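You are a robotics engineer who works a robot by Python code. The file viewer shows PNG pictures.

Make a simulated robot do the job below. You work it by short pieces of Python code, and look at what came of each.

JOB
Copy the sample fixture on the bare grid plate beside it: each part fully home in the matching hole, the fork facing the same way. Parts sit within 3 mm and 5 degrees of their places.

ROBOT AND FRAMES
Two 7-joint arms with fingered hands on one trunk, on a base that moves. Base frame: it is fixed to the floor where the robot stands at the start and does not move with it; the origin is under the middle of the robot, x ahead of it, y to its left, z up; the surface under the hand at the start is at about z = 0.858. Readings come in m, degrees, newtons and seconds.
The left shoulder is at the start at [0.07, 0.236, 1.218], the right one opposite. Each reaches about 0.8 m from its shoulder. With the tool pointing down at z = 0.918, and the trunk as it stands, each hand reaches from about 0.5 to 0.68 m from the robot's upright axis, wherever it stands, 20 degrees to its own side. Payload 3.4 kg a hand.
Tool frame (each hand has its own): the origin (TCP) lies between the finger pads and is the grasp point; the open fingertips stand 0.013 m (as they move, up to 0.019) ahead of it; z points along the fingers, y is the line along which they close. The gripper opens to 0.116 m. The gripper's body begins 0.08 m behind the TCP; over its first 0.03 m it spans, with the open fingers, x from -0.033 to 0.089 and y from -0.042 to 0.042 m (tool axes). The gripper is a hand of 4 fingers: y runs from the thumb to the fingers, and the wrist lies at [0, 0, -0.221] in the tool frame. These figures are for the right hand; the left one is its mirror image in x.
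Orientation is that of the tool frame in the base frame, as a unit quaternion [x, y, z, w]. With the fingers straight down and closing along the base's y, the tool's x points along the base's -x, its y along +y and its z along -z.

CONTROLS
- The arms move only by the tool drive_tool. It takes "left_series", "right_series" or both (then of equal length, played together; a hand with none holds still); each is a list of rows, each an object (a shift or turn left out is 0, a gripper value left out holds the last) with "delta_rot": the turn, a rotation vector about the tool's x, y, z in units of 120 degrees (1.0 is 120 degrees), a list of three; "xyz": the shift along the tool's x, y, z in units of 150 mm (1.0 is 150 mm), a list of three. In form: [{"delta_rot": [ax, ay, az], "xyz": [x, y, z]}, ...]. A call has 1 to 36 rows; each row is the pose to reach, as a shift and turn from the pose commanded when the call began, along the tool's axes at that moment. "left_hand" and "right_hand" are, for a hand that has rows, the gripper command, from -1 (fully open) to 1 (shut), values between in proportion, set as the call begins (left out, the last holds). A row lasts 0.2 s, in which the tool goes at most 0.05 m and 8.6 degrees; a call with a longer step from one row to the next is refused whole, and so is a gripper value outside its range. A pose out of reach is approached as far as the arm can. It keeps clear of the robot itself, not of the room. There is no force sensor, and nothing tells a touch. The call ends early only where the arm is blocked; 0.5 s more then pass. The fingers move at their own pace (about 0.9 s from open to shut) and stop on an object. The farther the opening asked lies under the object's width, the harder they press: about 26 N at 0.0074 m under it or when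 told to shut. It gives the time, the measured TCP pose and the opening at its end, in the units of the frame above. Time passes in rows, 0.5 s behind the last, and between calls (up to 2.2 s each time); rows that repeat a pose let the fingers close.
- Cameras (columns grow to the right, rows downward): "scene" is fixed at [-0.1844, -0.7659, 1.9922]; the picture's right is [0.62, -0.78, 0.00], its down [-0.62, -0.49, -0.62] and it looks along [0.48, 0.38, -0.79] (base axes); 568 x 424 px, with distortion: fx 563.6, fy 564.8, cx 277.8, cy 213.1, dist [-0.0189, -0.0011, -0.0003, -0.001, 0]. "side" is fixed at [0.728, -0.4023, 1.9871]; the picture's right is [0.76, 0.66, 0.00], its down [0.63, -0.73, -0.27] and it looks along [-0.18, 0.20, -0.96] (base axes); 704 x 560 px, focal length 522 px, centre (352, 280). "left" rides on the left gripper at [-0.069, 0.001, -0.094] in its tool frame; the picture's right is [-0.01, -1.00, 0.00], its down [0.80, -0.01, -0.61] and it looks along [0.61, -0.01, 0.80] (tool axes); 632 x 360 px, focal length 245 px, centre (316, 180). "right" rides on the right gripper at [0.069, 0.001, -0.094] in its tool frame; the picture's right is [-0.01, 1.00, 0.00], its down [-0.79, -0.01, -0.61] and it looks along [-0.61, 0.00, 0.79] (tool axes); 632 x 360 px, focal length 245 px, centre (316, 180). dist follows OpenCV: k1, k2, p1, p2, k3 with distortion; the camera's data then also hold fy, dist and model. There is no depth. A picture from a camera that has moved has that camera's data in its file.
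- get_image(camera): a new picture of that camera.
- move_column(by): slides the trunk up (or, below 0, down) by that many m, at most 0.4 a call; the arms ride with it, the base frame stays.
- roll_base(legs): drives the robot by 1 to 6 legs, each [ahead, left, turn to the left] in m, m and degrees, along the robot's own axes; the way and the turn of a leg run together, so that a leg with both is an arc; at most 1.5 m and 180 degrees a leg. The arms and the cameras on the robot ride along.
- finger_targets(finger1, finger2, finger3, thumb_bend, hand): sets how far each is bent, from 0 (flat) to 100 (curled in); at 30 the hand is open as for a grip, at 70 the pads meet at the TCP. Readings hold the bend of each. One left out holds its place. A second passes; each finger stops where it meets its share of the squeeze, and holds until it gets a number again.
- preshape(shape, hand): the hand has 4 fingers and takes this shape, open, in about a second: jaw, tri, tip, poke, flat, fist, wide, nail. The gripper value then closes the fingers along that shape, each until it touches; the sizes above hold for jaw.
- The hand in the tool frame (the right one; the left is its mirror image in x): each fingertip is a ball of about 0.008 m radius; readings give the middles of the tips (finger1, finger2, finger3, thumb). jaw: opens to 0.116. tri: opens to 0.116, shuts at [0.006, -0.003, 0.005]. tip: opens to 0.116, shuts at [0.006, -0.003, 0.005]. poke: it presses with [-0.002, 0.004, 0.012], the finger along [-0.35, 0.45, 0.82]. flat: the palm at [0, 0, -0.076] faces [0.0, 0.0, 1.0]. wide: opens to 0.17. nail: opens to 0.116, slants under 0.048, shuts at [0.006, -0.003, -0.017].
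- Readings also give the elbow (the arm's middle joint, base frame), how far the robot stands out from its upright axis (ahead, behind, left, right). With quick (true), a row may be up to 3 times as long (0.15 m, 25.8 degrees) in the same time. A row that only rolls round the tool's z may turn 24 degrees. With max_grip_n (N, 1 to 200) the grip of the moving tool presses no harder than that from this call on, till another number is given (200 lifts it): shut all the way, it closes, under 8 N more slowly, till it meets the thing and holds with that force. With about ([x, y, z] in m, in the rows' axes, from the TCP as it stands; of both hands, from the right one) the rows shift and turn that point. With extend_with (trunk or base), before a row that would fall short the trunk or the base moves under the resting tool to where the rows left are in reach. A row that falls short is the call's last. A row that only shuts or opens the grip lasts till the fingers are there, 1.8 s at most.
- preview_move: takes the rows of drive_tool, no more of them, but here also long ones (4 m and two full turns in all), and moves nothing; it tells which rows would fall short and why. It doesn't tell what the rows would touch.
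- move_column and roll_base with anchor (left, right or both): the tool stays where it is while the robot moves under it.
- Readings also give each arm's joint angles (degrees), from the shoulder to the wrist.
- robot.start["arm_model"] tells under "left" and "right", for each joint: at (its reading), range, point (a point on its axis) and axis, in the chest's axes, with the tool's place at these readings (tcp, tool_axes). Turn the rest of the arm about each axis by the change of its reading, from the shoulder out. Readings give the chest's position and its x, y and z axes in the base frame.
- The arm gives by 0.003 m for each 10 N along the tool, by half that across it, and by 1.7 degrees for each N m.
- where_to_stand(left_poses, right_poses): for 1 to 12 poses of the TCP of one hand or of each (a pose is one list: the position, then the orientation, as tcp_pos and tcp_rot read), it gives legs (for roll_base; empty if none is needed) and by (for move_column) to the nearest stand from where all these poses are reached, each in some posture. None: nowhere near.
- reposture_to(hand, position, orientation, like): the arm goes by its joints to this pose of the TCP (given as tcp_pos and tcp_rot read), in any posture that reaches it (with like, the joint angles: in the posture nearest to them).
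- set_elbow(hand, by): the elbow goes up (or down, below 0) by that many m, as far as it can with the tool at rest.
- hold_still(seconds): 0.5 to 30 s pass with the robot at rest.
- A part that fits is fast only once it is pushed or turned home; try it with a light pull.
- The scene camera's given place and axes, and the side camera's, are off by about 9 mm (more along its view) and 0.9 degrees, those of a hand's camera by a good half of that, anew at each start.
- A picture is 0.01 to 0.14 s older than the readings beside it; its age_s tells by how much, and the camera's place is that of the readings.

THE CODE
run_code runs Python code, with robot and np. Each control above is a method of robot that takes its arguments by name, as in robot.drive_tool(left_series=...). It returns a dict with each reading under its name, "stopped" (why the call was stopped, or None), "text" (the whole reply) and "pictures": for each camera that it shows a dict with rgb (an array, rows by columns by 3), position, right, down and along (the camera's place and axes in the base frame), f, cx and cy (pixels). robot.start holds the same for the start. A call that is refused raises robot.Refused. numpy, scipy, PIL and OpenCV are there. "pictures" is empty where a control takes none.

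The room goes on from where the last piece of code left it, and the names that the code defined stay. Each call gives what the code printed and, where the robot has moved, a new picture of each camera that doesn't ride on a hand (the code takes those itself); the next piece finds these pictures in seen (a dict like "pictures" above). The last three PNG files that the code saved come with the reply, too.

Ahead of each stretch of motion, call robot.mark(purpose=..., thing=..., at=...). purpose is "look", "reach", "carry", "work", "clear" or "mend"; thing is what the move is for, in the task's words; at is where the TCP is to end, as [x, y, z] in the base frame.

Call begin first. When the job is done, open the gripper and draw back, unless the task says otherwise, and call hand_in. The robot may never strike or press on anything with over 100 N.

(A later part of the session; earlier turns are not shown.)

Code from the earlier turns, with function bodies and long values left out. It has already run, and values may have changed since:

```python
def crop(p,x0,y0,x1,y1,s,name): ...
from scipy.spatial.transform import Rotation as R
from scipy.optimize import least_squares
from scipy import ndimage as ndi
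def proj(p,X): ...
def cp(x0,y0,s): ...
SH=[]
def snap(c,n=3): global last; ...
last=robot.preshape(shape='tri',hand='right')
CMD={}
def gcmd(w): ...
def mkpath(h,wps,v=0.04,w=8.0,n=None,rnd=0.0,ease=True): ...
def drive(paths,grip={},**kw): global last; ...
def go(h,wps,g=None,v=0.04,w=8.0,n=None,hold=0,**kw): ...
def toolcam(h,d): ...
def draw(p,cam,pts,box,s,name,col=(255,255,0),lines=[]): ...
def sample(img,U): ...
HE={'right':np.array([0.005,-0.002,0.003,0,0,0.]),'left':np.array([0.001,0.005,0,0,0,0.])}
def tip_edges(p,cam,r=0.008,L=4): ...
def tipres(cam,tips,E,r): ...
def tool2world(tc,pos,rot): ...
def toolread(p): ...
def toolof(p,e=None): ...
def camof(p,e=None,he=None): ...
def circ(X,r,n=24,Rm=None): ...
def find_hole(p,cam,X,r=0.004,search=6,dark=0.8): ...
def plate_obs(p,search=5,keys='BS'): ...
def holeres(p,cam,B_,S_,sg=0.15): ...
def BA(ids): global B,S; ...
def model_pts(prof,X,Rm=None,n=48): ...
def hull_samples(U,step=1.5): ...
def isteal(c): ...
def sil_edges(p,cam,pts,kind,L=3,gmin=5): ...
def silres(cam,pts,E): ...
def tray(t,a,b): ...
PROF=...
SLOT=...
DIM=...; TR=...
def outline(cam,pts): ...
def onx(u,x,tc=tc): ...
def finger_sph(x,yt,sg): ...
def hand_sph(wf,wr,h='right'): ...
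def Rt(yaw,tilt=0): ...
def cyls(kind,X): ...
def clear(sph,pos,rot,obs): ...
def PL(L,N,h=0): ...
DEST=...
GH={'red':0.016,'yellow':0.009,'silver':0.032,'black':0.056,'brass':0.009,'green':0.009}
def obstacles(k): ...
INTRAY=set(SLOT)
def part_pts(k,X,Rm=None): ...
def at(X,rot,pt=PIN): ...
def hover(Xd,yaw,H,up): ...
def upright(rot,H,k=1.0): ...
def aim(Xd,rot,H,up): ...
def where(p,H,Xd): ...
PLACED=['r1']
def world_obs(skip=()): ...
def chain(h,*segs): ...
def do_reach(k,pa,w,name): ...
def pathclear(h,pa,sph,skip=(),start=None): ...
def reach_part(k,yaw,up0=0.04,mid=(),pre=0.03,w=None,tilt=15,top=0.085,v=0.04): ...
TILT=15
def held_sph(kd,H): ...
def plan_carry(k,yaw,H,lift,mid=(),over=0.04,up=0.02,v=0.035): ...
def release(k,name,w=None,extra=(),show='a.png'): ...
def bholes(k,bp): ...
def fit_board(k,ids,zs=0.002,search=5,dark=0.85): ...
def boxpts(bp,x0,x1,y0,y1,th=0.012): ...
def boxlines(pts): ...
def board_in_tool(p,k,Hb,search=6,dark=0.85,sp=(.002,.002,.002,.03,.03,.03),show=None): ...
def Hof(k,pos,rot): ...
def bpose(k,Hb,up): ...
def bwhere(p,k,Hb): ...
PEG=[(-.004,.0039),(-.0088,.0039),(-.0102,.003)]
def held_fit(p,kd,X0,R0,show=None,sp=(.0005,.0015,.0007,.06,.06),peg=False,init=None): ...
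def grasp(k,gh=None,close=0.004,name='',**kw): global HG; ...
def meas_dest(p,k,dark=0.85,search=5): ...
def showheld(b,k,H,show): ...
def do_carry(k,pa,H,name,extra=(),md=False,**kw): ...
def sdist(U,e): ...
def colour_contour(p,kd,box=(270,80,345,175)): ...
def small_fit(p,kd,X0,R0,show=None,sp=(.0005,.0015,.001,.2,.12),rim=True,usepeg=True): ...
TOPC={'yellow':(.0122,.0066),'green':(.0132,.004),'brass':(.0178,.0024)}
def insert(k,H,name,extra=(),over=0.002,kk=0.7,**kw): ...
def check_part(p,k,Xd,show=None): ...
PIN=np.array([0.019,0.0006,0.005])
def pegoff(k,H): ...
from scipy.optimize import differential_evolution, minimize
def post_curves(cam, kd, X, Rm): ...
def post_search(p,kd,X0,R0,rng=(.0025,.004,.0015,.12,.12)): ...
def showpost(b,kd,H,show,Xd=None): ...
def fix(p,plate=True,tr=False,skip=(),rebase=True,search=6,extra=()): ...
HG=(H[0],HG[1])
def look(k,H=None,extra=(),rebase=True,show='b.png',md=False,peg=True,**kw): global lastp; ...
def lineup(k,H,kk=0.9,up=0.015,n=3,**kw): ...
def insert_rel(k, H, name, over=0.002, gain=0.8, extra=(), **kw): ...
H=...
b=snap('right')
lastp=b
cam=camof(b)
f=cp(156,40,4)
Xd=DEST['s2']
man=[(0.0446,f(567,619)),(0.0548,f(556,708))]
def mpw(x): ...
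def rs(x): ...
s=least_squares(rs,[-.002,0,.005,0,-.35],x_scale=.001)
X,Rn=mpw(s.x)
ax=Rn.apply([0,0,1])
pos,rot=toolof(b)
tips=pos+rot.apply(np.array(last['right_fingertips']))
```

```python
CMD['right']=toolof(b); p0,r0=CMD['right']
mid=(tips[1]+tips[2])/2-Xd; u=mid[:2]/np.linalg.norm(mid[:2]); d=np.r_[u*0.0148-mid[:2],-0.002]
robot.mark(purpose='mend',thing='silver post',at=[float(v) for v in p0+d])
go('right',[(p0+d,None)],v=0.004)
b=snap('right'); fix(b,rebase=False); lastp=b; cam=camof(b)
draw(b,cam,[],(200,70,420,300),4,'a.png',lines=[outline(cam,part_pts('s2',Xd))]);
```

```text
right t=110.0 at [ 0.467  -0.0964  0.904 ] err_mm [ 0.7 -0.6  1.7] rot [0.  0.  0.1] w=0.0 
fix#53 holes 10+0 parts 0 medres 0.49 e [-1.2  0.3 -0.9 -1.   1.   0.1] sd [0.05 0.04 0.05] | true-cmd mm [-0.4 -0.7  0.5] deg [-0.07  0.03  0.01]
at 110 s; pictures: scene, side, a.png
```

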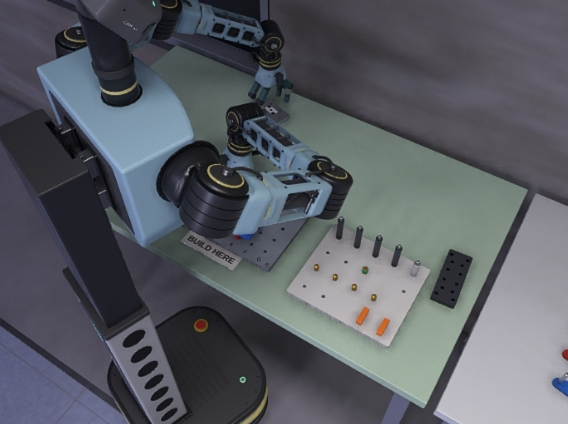

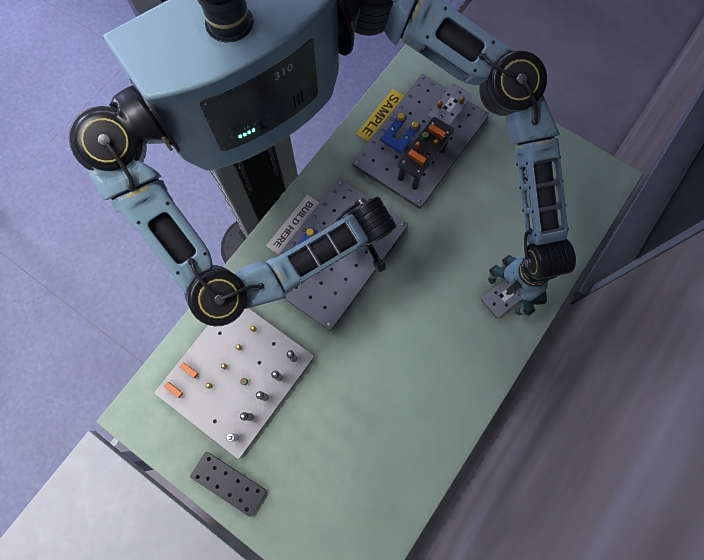

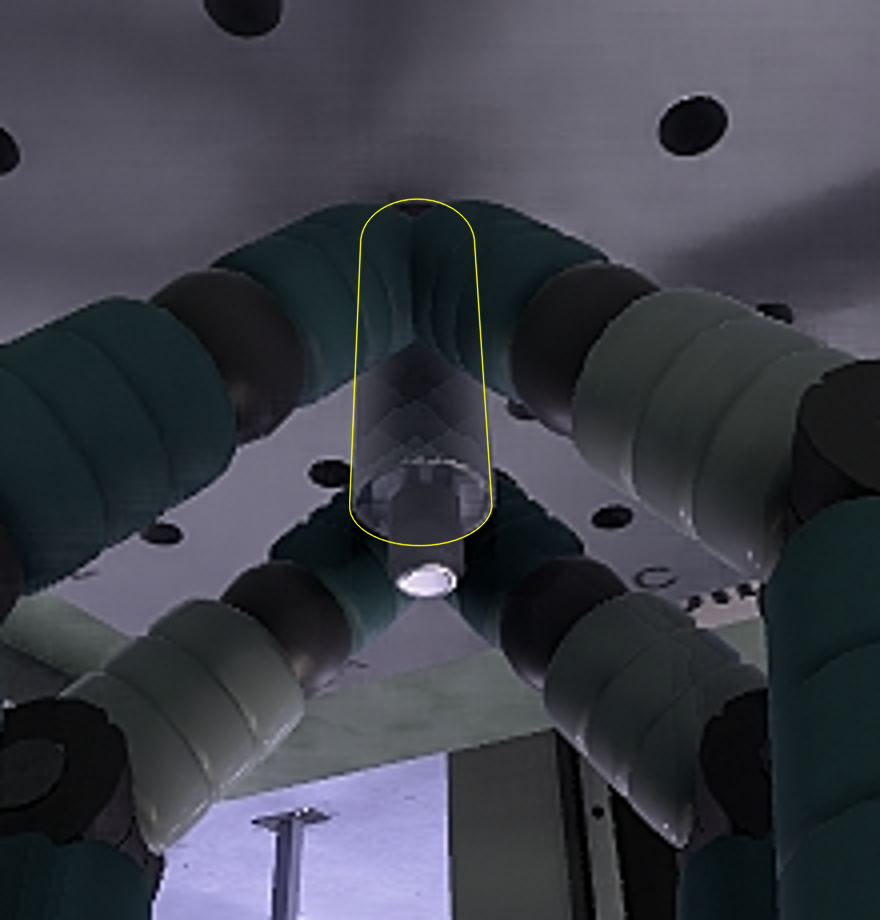

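```python
robot.mark(purpose='clear',thing='silver post',at=[float(v) for v in CMD['right'][0]+[0,0,0.05]])
go('right',[CMD['right']],g=gcmd(0.027),n=1)
b=snap('right'); fix(b); lastp=b; PLACED.append('s2')
def check_post(b,k,show='a.png'):
    kd=SLOT[k][0]; pos,rot=toolof(b); Xd=DEST[k]; yaw=np.arctan2(*(-rot.apply([1,0,0]))[[1,0]]); H=(rot.inv().apply(Xd-pos),rot.inv()*R.from_euler('z',yaw))
    H=post_search(b,kd,*H,rng=(.001,.001,.003,.03,.03)); showpost(b,kd,H,show); return where(b,H,Xd)
check_post(b,'s2')
GH['black']=0.058
for k in('k1','k2','k3','k4'):
    X=tray(TR,*SLOT[k][1:]); o=[c for m in INTRAY if m>k or m[0]!='k' for c in cyls(SLOT[m][0],tray(TR,*SLOT[m][1:]))]
    o2=world_obs(list(INTRAY))+[c for m in('k1','k2','k3','k4') if m<k for c in cyls('black',DEST[m])]
    print(k,[(y,round(1000*clear(hand_sph(.027,.027),*at(X+[0,0,.058],Rt(y,15)),o)),round(1000*clear(hand_sph(.027,.027),*at(DEST[k]+[0,0,.058],Rt(y,15)),o2))) for y in(135,142,150,158,165)])
```

```text
right t=110.9 at [ 0.4669 -0.0965  0.9039] err_mm [ 0.6 -0.7  1.6] rot [0.  0.  0.1] w=0.027 
fix#54 holes 11+0 parts 0 medres 0.27 e [-1.3  0.3 -0.9 -0.8  0.5  0. ] sd [0.05 0.04 0.05] | true-cmd mm [-0.5 -0.8  0.4] deg [-0.06 -0.   -0.  ]
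search silver shift mm [-0.54 -0.05  0.17] tilt deg [-0.53  1.57] score 115.9
  base-dest mm [ 1.36 -0.16  0.18] peg xy [ 1.59 -0.17] axis deg [-1.66  0.05]
k1 [(135, 18, 17), (142, 13, 20), (150, 9, 15), (158, 4, 11), (165, 2, 9)]
k2 [(135, 18, 5), (142, 13, 7), (150, 9, 11), (158, 4, 11), (165, 2, 10)]
k3 [(135, 18, 42), (142, 13, 44), (150, 9, 47), (158, 4, 49), (165, 2, 46)]
k4 [(135, 27, 5), (142, 24, 9), (150, 21, 13), (158, 18, 17), (165, 16, 21)]
at 111 s; pictures: scene, side, a.png
```

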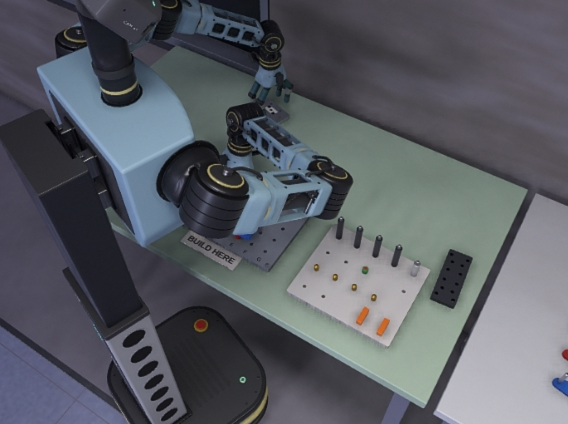

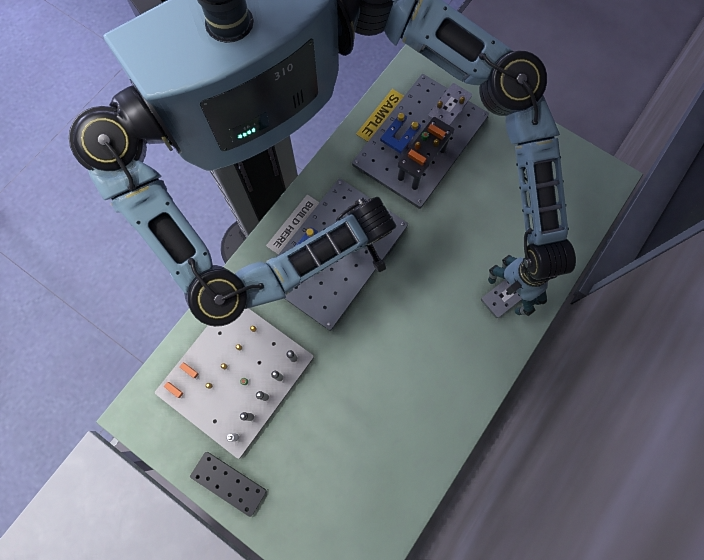

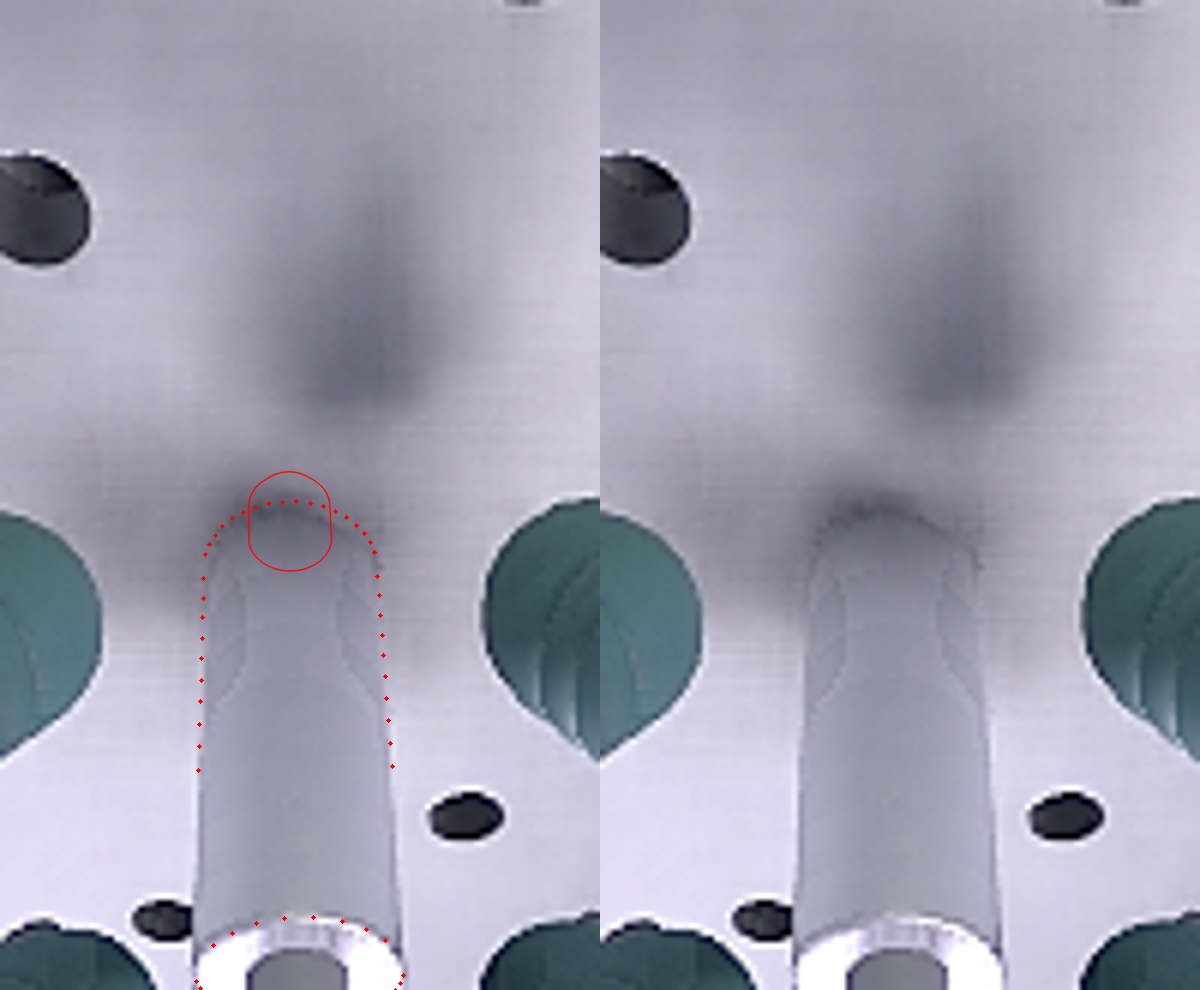

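```python
def yaw_of(rot): return np.degrees(np.arctan2(*(-rot.apply([1,0,0]))[[1,0]]))
def see_in_tray(k,show=None):
    global HG
    kd=SLOT[k][0]; X=tray(TR,*SLOT[k][1:]); a=snap('right'); fix(a,tr=True,rebase=False)
    pos,rot=toolof(a); HG=(rot.inv().apply(X-pos),rot.inv()*R.from_euler('z',yaw_of(rot),degrees=True))
    off=X+[0,0,GH[kd]]-(pos+rot.apply(PIN)); print('  part-pinch mm',(off*1000).round(2),'tool frame',(rot.inv().apply(off)*1000).round(2))
    if show: c=camof(a); draw(a,c,[],(230,20,390,220),5,show,lines=[outline(c,part_pts(k,X))])
    return a,off
def grasp2(k,name,off,force=8,tol=0.0007):
    kd=SLOT[k][0]; p0,r0=CMD['right']
    robot.mark(purpose='reach',thing=name,at=[float(v) for v in p0+off])
    go('right',[(p0+off*[1,1,.4],None),(p0+off,None)],v=0.006)
    a,off=see_in_tray(k); t=CMD['right'][1].inv().apply(off*[1,1,0])
    if abs(t[0])>tol or abs(t[1])>0.0012 or (kd in TOPC and off[2]<-0.0008):
        go('right',[(CMD['right'][0]+off*[1,1,kd in TOPC],None)],n=1); a,off=see_in_tray(k)
    go('right',[CMD['right']],g=1.0,n=1,hold=2,max_grip_n=force)
    b=snap('right'); INTRAY.discard(k); print('  tips',last['right_fingertips'][0],last['right_fingertips'][3])
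    if kd in TOPC: H=small_fit(b,kd,*HG,show='a.png',usepeg=False,sp=(.0005,.001,.0004,.05,.05))
    else: H=post_search(b,kd,*HG); showpost(b,kd,H,'a.png')
    return a,b,H
def do_reach(k,pa,w,name):
    kd=SLOT[k][0]; X=tray(TR,*SLOT[k][1:])
    robot.mark(purpose='reach',thing=name,at=[float(v) for v in at(X+[0,0,GH[kd]],pa[-1][1])[0]])
    drive({'right':pa},{'right':gcmd(w)}); return see_in_tray(k,'b.png')
pa,w=reach_part('k1',148,up0=0.035,top=0.105,pre=0.016,mid=[at(PL(200,130,100),Rt(153,15))])
a,off=do_reach('k1',pa,w,'black post')
```

```text
clearance mm [10 11 16 17 27 57 71 81 89 61 33 27 22 17 10]
right t=114.8 at [ 0.5282 -0.3695  0.9486] err_mm [-0.4 -0.6  0.4] rot [ 0.2 -0.2 -0. ] w=0.0276 
fix#55 holes 5+2 parts 6 medres 0.08 e [-0.5  0.3 -0.8 -0.6 -0.9 -0.7] sd [0.09 0.06 0.12] | true-cmd mm [-2.6 -0.5  0.1] deg [ 0.18 -0.31 -0.02]
  part-pinch mm [  2.86   1.02 -16.15] tool frame [ 5.96 -2.29 15.15]
at 115 s; pictures: scene, side, b.png
```

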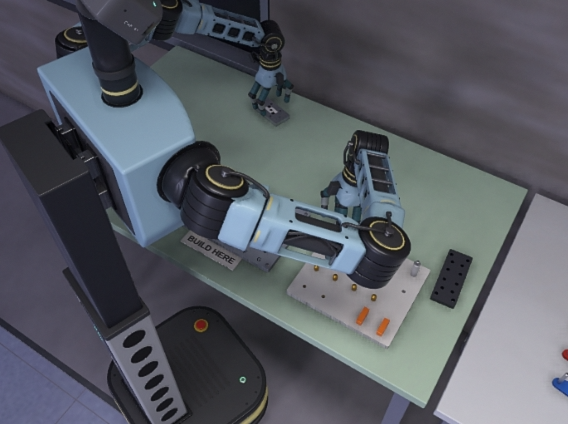

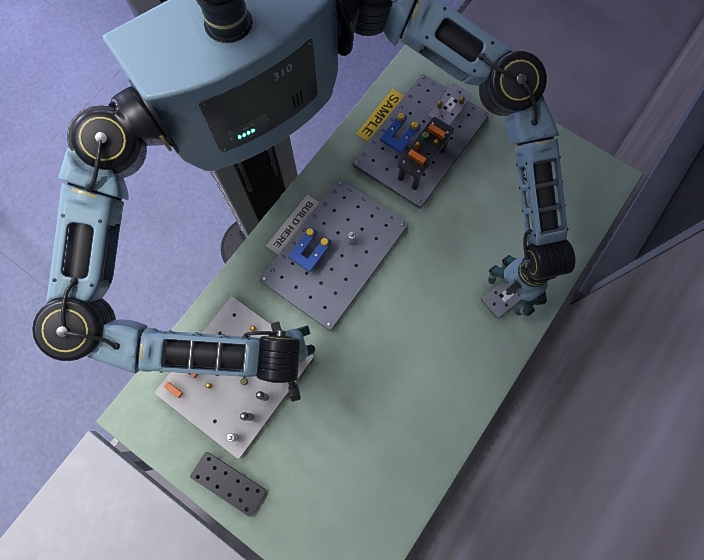

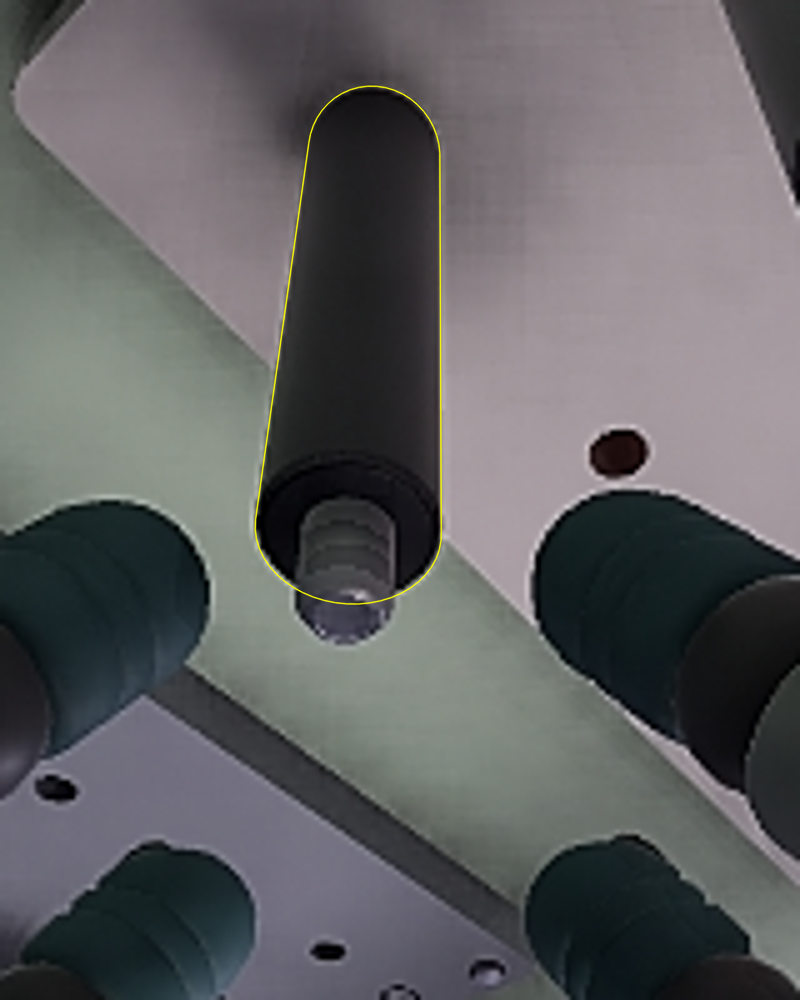

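```python
a,b,H=grasp2('k1','black post',off)
H0=post_search(a,'black',*HG); showpost(a,'black',H0,'b.png')
```

```text
right t=116.0 at [ 0.5321 -0.3691  0.9336] err_mm [ 0.6 -1.2  1.6] rot [ 0.2 -0.1 -0. ] w=0.0276 
fix#56 holes 6+0 parts 5 medres 0.08 e [-0.1  1.1 -0.9  0.2 -1.2  0.3] sd [0.09 0.07 0.12] | true-cmd mm [-0.5  0.4 -0.3] deg [ 0.24 -0.22  0.03]
  part-pinch mm [-2.11 -0.97  0.47] tool frame [-1.35  1.94 -0.14]
right t=116.6 at [ 0.5304 -0.3696  0.9325] err_mm [ 1.  -0.8  0.5] rot [ 0.2 -0.2 -0.1] w=0.0276 
fix#57 holes 6+0 parts 5 medres 0.08 e [-0.3  0.5 -0.3  0.1 -1.   1.7] sd [0.09 0.07 0.12] | true-cmd mm [-0.2 -0.1 -0.1] deg [ 0.2  -0.31 -0.03]
  part-pinch mm [-0.32  0.52  0.25] tool frame [-0.59 -0.27 -0.1 ]
right t=118.5 at [ 0.5303 -0.3697  0.9326] err_mm [ 0.9 -0.9  0.6] rot [ 0.2 -0.1 -0. ] w=0.0082 
  tips [0.0184, 0.0138, 0.0043] [0.0182, -0.0129, 0.004]
search black shift mm [ 0.09  0.51 -0.11] tilt deg [-1.09  0.08] score 172.5
search black shift mm [-0.46  0.09  0.31] tilt deg [-0.04 -0.5 ] score 166.9
at 119 s; pictures: scene, side, a.png, b.png
```

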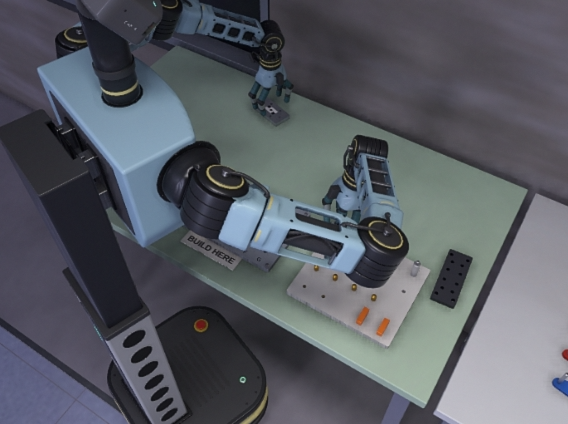

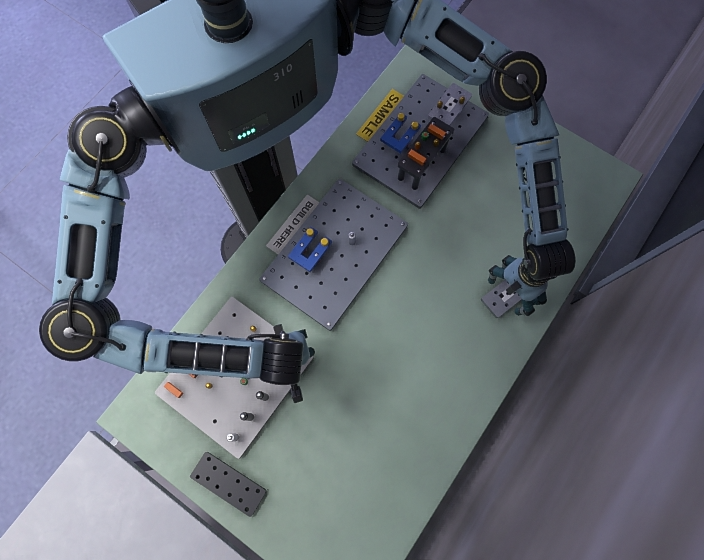

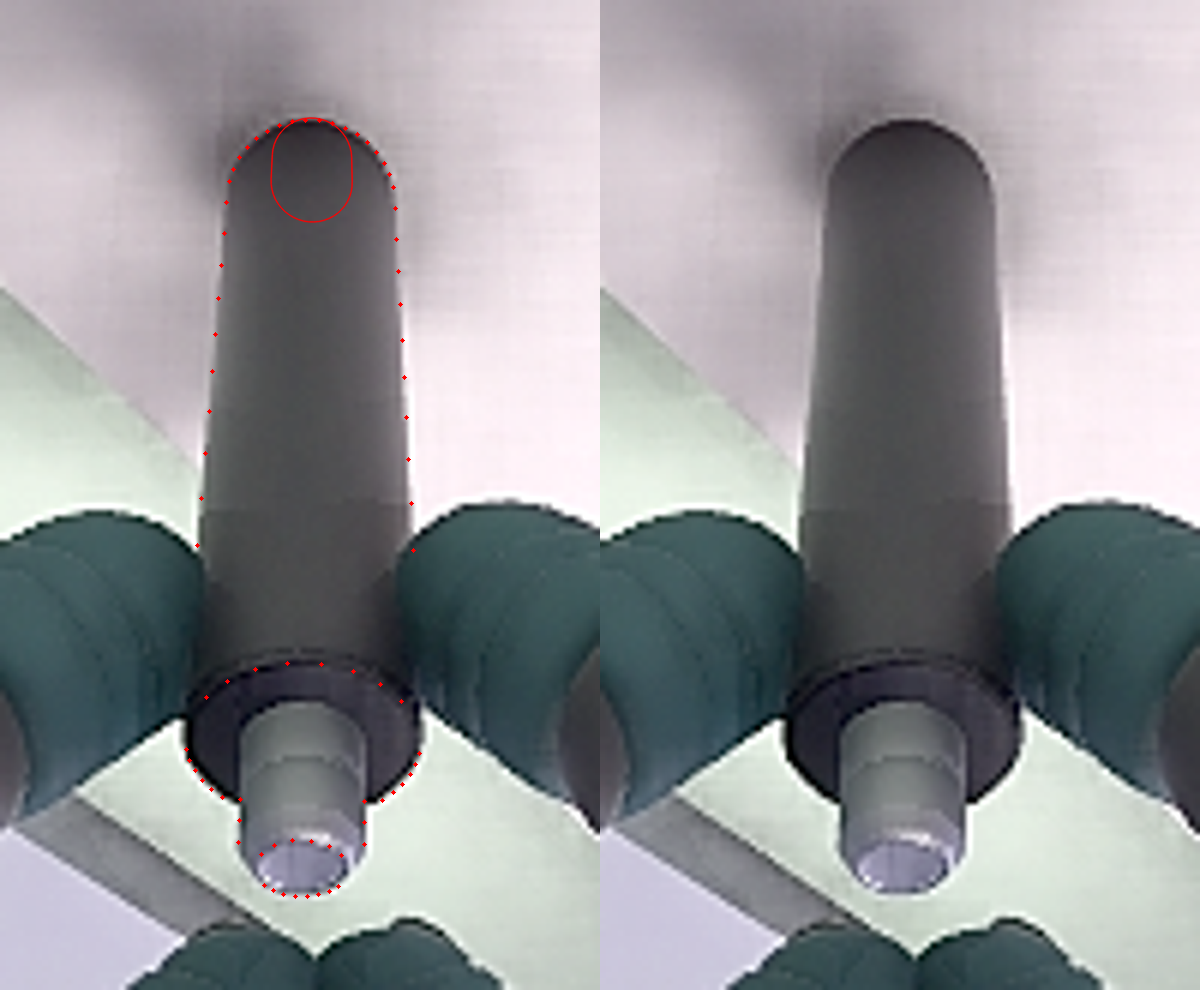

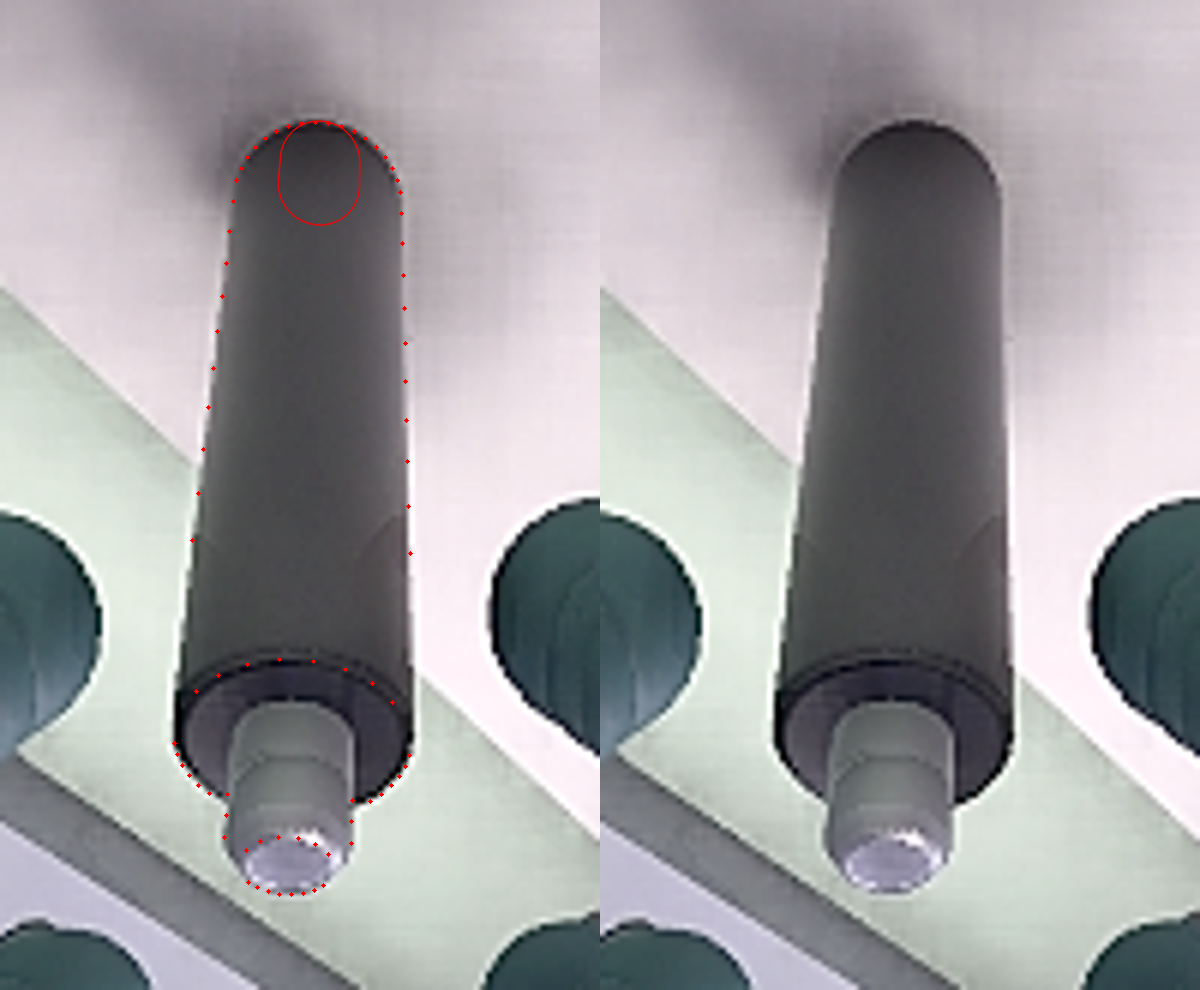

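```python
def post_search(p,kd,X0,R0,rng=(.0025,.004,.0012,.12,.12),sz=0.0003,sx=0.0012):
    cam=toolcam('right',HE['right']); g=R0.inv().apply(PIN-X0)[2]; M0=R0.as_matrix()
    img=np.log(p['rgb'].astype(float)+12)
    def mp(x):
        M=M0@R.from_rotvec([x[3],x[4],0]).as_matrix(); return X0+M0@(np.array([0,0,g])+x[:3])-M[:,2]*g,M
    def mk(sg):
        G=np.concatenate([ndi.gaussian_filter(img,(sg,sg,0),order=(0,1,0)),ndi.gaussian_filter(img,(sg,sg,0),order=(1,0,0))],2).astype(np.float32)*sg
        def f(x):
            U,N=post_curves(cam,kd,*mp(x))
            i=np.floor(U).astype(int); i[:,0]=np.clip(i[:,0],0,630); i[:,1]=np.clip(i[:,1],0,358); fr=U-i
            v=(G[i[:,1],i[:,0]]*(1-fr[:,:1])+G[i[:,1],i[:,0]+1]*fr[:,:1])*(1-fr[:,1:])+(G[i[:,1]+1,i[:,0]]*(1-fr[:,:1])+G[i[:,1]+1,i[:,0]+1]*fr[:,:1])*fr[:,1:]
            m=np.linalg.norm(v[:,:3]*N[:,:1]+v[:,3:]*N[:,1:],axis=1)
            return -np.log1p(m/0.05).sum()+0.5*((x[0]/sx)**2+(x[2]/sz)**2)
        return f
    s=differential_evolution(mk(1.0),[(-a,a) for a in rng],popsize=14,maxiter=50,tol=1e-4,seed=1,polish=False)
    s=minimize(lambda y,f=mk(0.8):f(y*np.array(rng)),s.x/rng,method='Nelder-Mead',options=dict(xatol=1e-3,fatol=1e-3,maxfev=600,initial_simplex=np.r_[[s.x/rng],s.x/rng+0.08*np.eye(5)]))
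    x=s.x*rng; X,M=mp(x); print('search',kd,'shift mm',(x[:3]*1000).round(2),'tilt deg',np.degrees(x[3:]).round(2),'score',round(-s.fun,1))
    return X,R.from_matrix(M)
def plan_carry(k,yaw,H,lift,mid=(),over=0.04,up=0.02,v=0.035):
    Xd=DEST[k]; p0,r0=CMD['right']; rot=Rt(yaw,TILT)
    hv=lambda u:(Xd+[0,0,u]-rot.apply(H[0]),rot)
    pa=chain('right',([(p0+[0,0,0.016],None)],dict(v=0.008,ease=False)),([(p0+[0,0,lift],None)]+list(mid)+[hv(over)],dict(v=v)),([hv(up+0.008)],dict(v=0.015,ease=False)),([hv(up)],dict(n=2)))
    pathclear('right',pa+[hv(0)],hand_sph(2*DIM[SLOT[k][0]][0],0.0)); pathclear('right',pa,held_sph(SLOT[k][0],H))
    return pa
pa=plan_carry('k1',150,HG,0.03,mid=[at(PL(260,150,98),Rt(149,15))],over=0.038,up=0.022)
H=do_carry('k1',pa,HG,'black post')
```

```text
clearance mm [10 14 20 34 60 88 87 80 71 52 45 38 34 30 12]
  clearance mm [ 34  34  35  45  78 112  93  80  73  55  41  41  41  41]
right t=122.0 at [ 0.4938 -0.1211  0.9527] err_mm [ 2.   0.5 -0.7] rot [ 0.1  0.1 -0.2] w=0.0079 
fix#59 holes 10+0 parts 0 medres 0.35 e [-0.1  1.  -0.3  0.5 -0.7  0.7] sd [0.12 0.11 0.08] | true-cmd mm [ 1.1  1.9 -0.9] deg [ 0.22 -0.08 -0.15]
search black shift mm [ 0.3   0.33 -0.24] tilt deg [-1.03  0.44] score 159.6
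  base-dest mm [ 1.65  2.69 20.86] peg xy [1.74 2.79] axis deg [-0.67 -0.68]
at 122 s; pictures: scene, side, b.png
```

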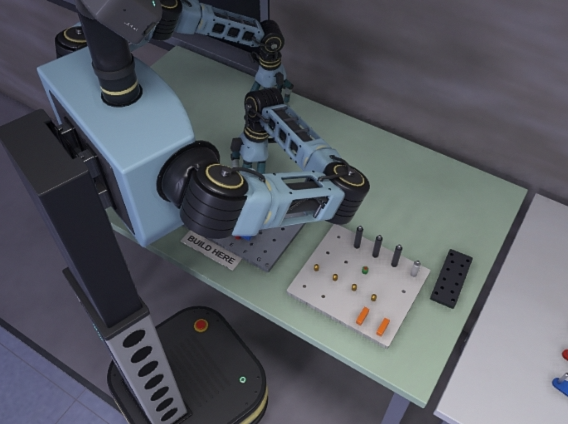

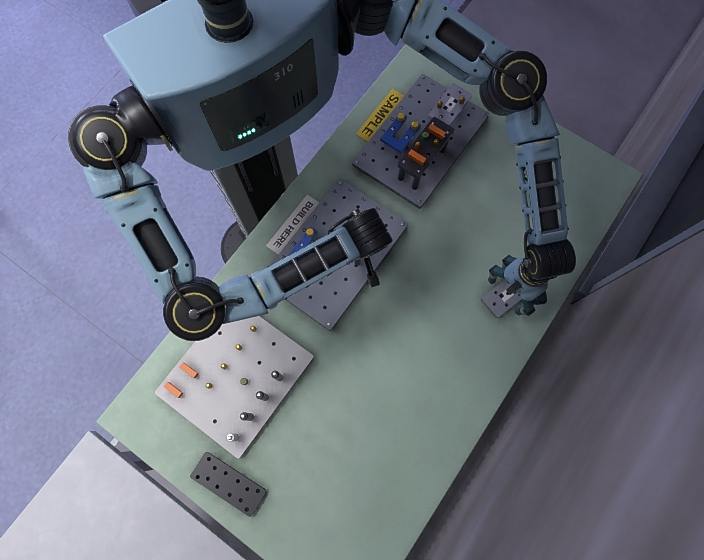

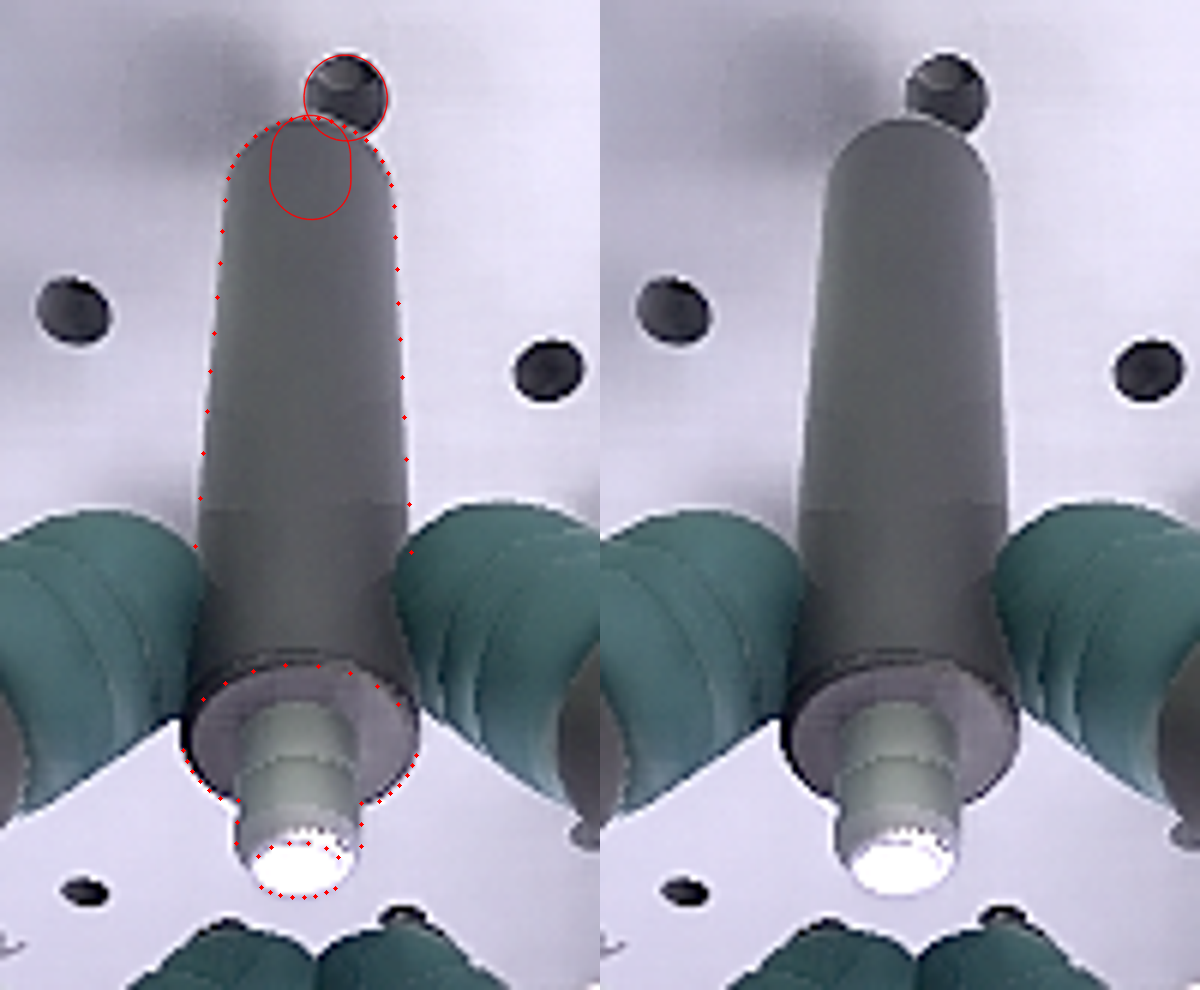

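```python
def state(k,H):
    pos,rot=toolof(lastp); return pos+rot.apply(H[0]+H[1].apply([0,0,-.009]))-DEST[k], pos+rot.apply(H[0])-DEST[k]
def step(k,H,z,gain,n,zfirst=None,**kw):
    tip,base=state(k,H); p0,r0=CMD['right']; d=np.r_[-tip[:2]*gain,0]
    f=lambda u:(p0+d+[0,0,u-base[2]],r0)
    pa=chain('right',([f(zfirst)],dict(n=1)),([f(z)],dict(n=n))) if zfirst is not None else mkpath('right',[f(z)],n=n)
    drive({'right':pa}); return look(k,rebase=False,**kw)
def enter(k,H,name,tol=0.0006,**kw):
    tip,base=state(k,H)
    robot.mark(purpose='work',thing=name,at=[float(v) for v in toolof(lastp)[0]-base])
    if base[2]>0.016: H=step(k,H,0.0145,0.8,2,zfirst=base[2]-0.002,**kw)
    for z in(0.0128,0.012):
        tip,base=state(k,H)
        if np.linalg.norm(tip[:2])>tol: H=step(k,H,min(z,base[2]-0.0005),0.85,1,**kw)
    tip,base=state(k,H)
    if np.linalg.norm(tip[:2])>0.001: print('NOT LINED UP'); return H
    kw['peg']=False
    return step(k,H,0.0068,0.6,3,show='c.png',**kw)
H=enter('k1',H,'black post')
```

```text
right t=123.7 at [ 0.492  -0.1238  0.9475] err_mm [ 0.5 -1.9  1.4] rot [-0.3 -0.1 -0. ] w=0.0079 
fix#60 holes 11+0 parts 0 medres 0.30 e [-0.4  0.7 -1.  -0.9  0.   0.4] sd [0.1  0.1  0.08] | true-cmd mm [-0.3 -0.7  0. ] deg [-0.37 -0.16 -0.01]
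search black shift mm [-0.34  0.38 -0.  ] tilt deg [-1.08 -0.43] score 150.1
  base-dest mm [-0.1  -0.55 14.88] peg xy [-0.09 -0.44] axis deg [-0.1 -0.8]
right t=124.7 at [ 0.4919 -0.1231  0.9413] err_mm [ 0.4 -1.5  3.3] rot [-0.4 -0.1  0. ] w=0.0079 
fix#61 holes 11+0 parts 0 medres 0.37 e [-0.4  0.4 -0.8 -0.7  0.4  0.9] sd [0.09 0.08 0.09] | true-cmd mm [-0.8 -0.8  2.8] deg [-0.46 -0.21  0.05]
search black shift mm [0.25 0.21 0.23] tilt deg [0.41 0.4 ] score 159.2
  base-dest mm [-0.94 -1.77  9.8 ] peg xy [-0.92 -1.91] axis deg [-0.13  1.01]
at 125 s; pictures: scene, side, b.png, c.png
```

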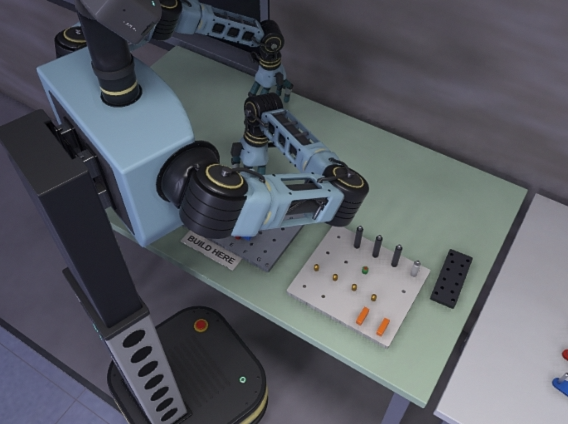

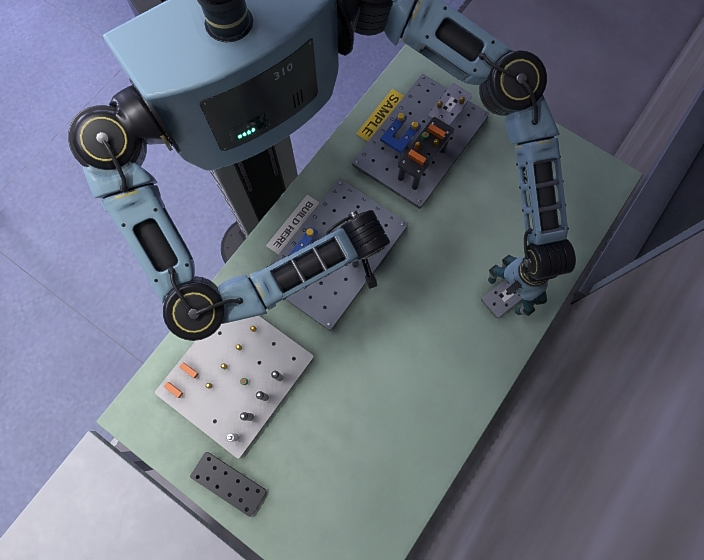

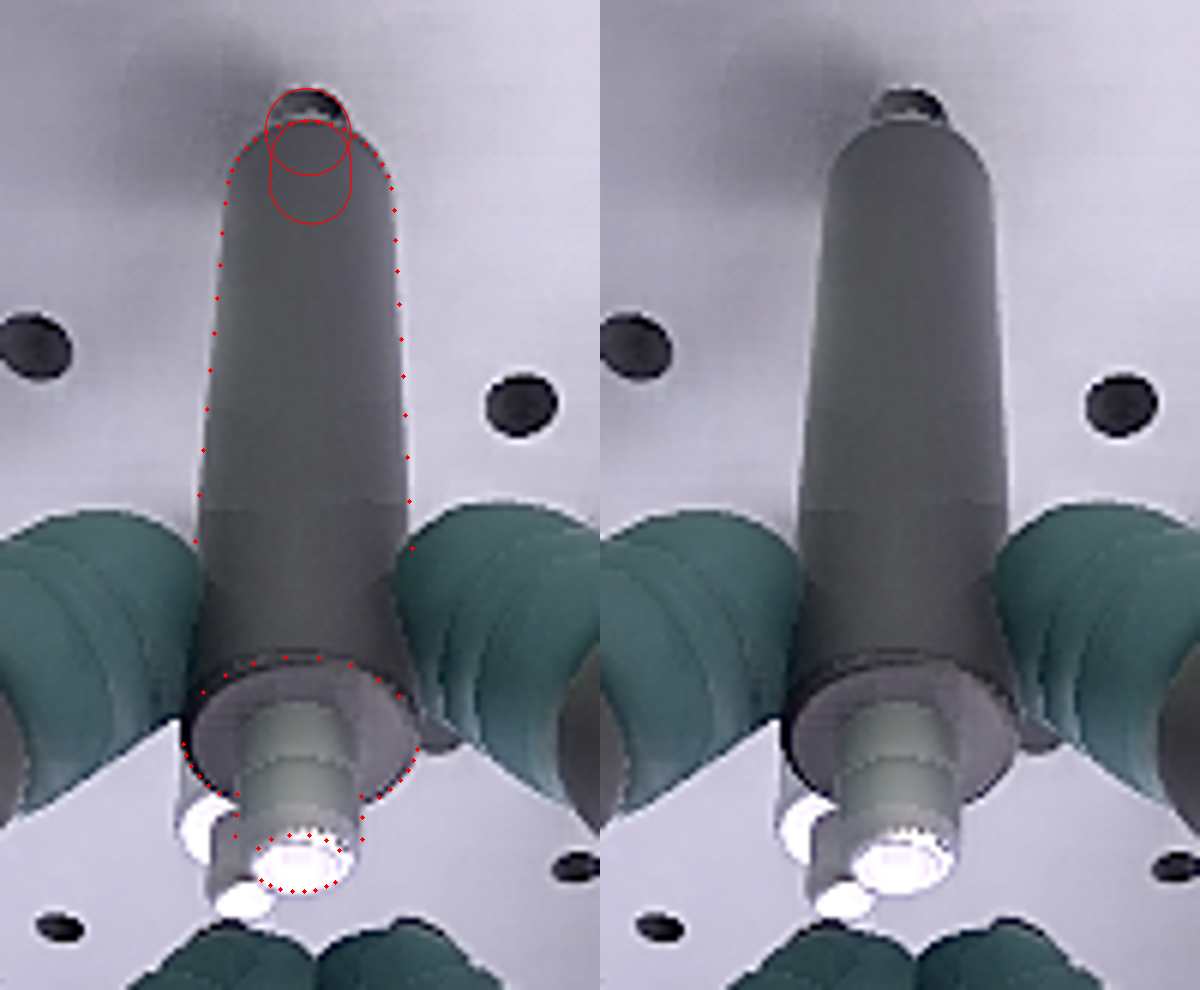

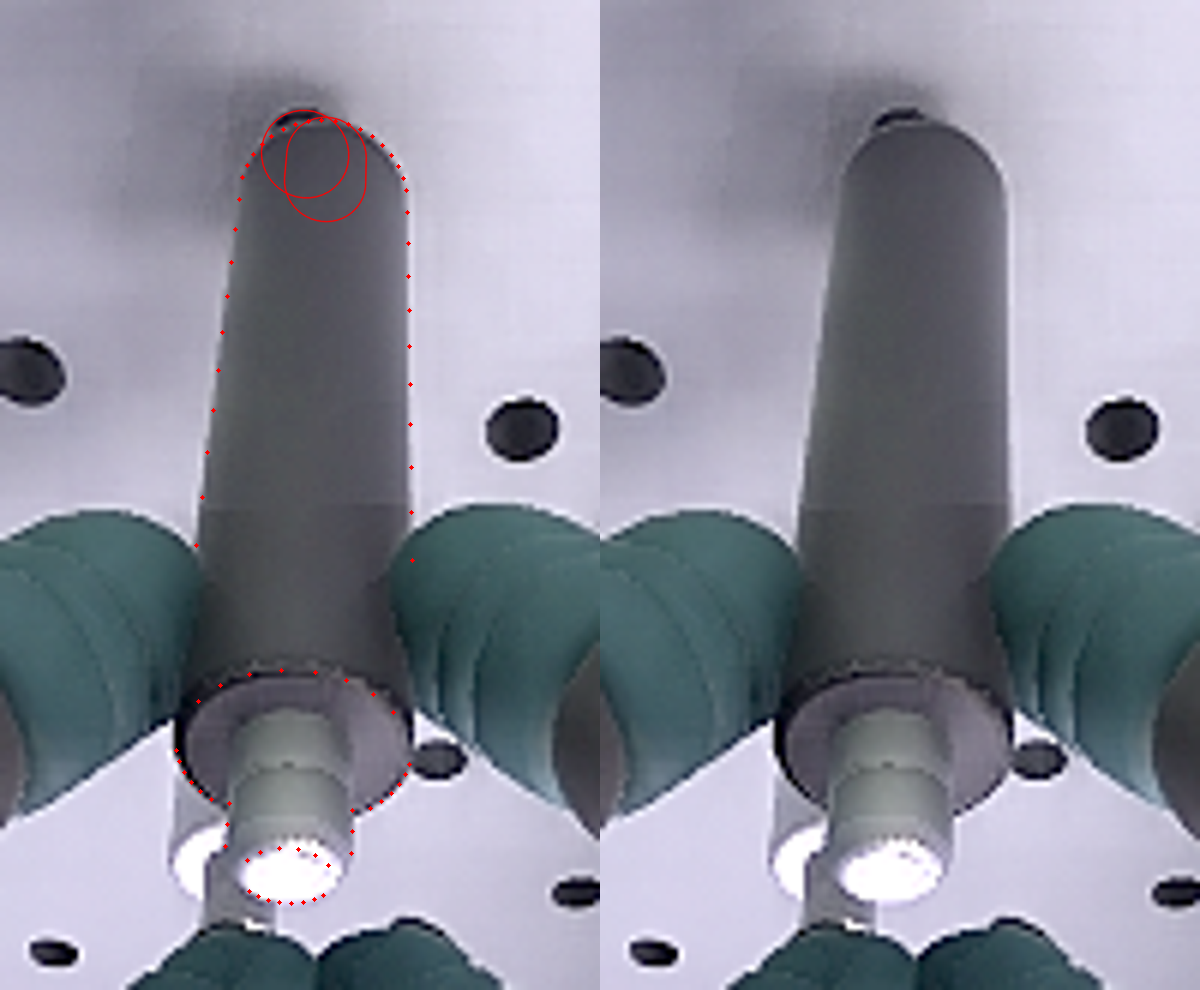

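```python
robot.mark(purpose='mend',thing='black post',at=[float(v) for v in toolof(lastp)[0]-state('k1',H)[1]])
tip,base=state('k1',H); p0,r0=CMD['right']
drive({'right':[(p0+[0,0,0.003],r0),(p0+[-tip[0]*.5,-tip[1]*.5,0.0055],r0)]})
H=look('k1',rebase=False)
```

```text
right t=125.7 at [ 0.4923 -0.1212  0.9437] err_mm [ 0.3 -0.5  0.2] rot [-0.3 -0.1 -0. ] w=0.0079 
fix#62 holes 10+0 parts 0 medres 0.25 e [-0.9  0.2  0.2 -1.4  0.   1.3] sd [0.1  0.1  0.09] | true-cmd mm [-1.4 -0.6  0.5] deg [-0.38 -0.21  0.01]
search black shift mm [-0.13  0.18  0.04] tilt deg [-0.18 -0.31] score 153.7
  base-dest mm [-1.08  0.2  12.77] peg xy [-1.1   0.19] axis deg [0.2  0.06]
at 126 s; pictures: scene, side, b.png
```

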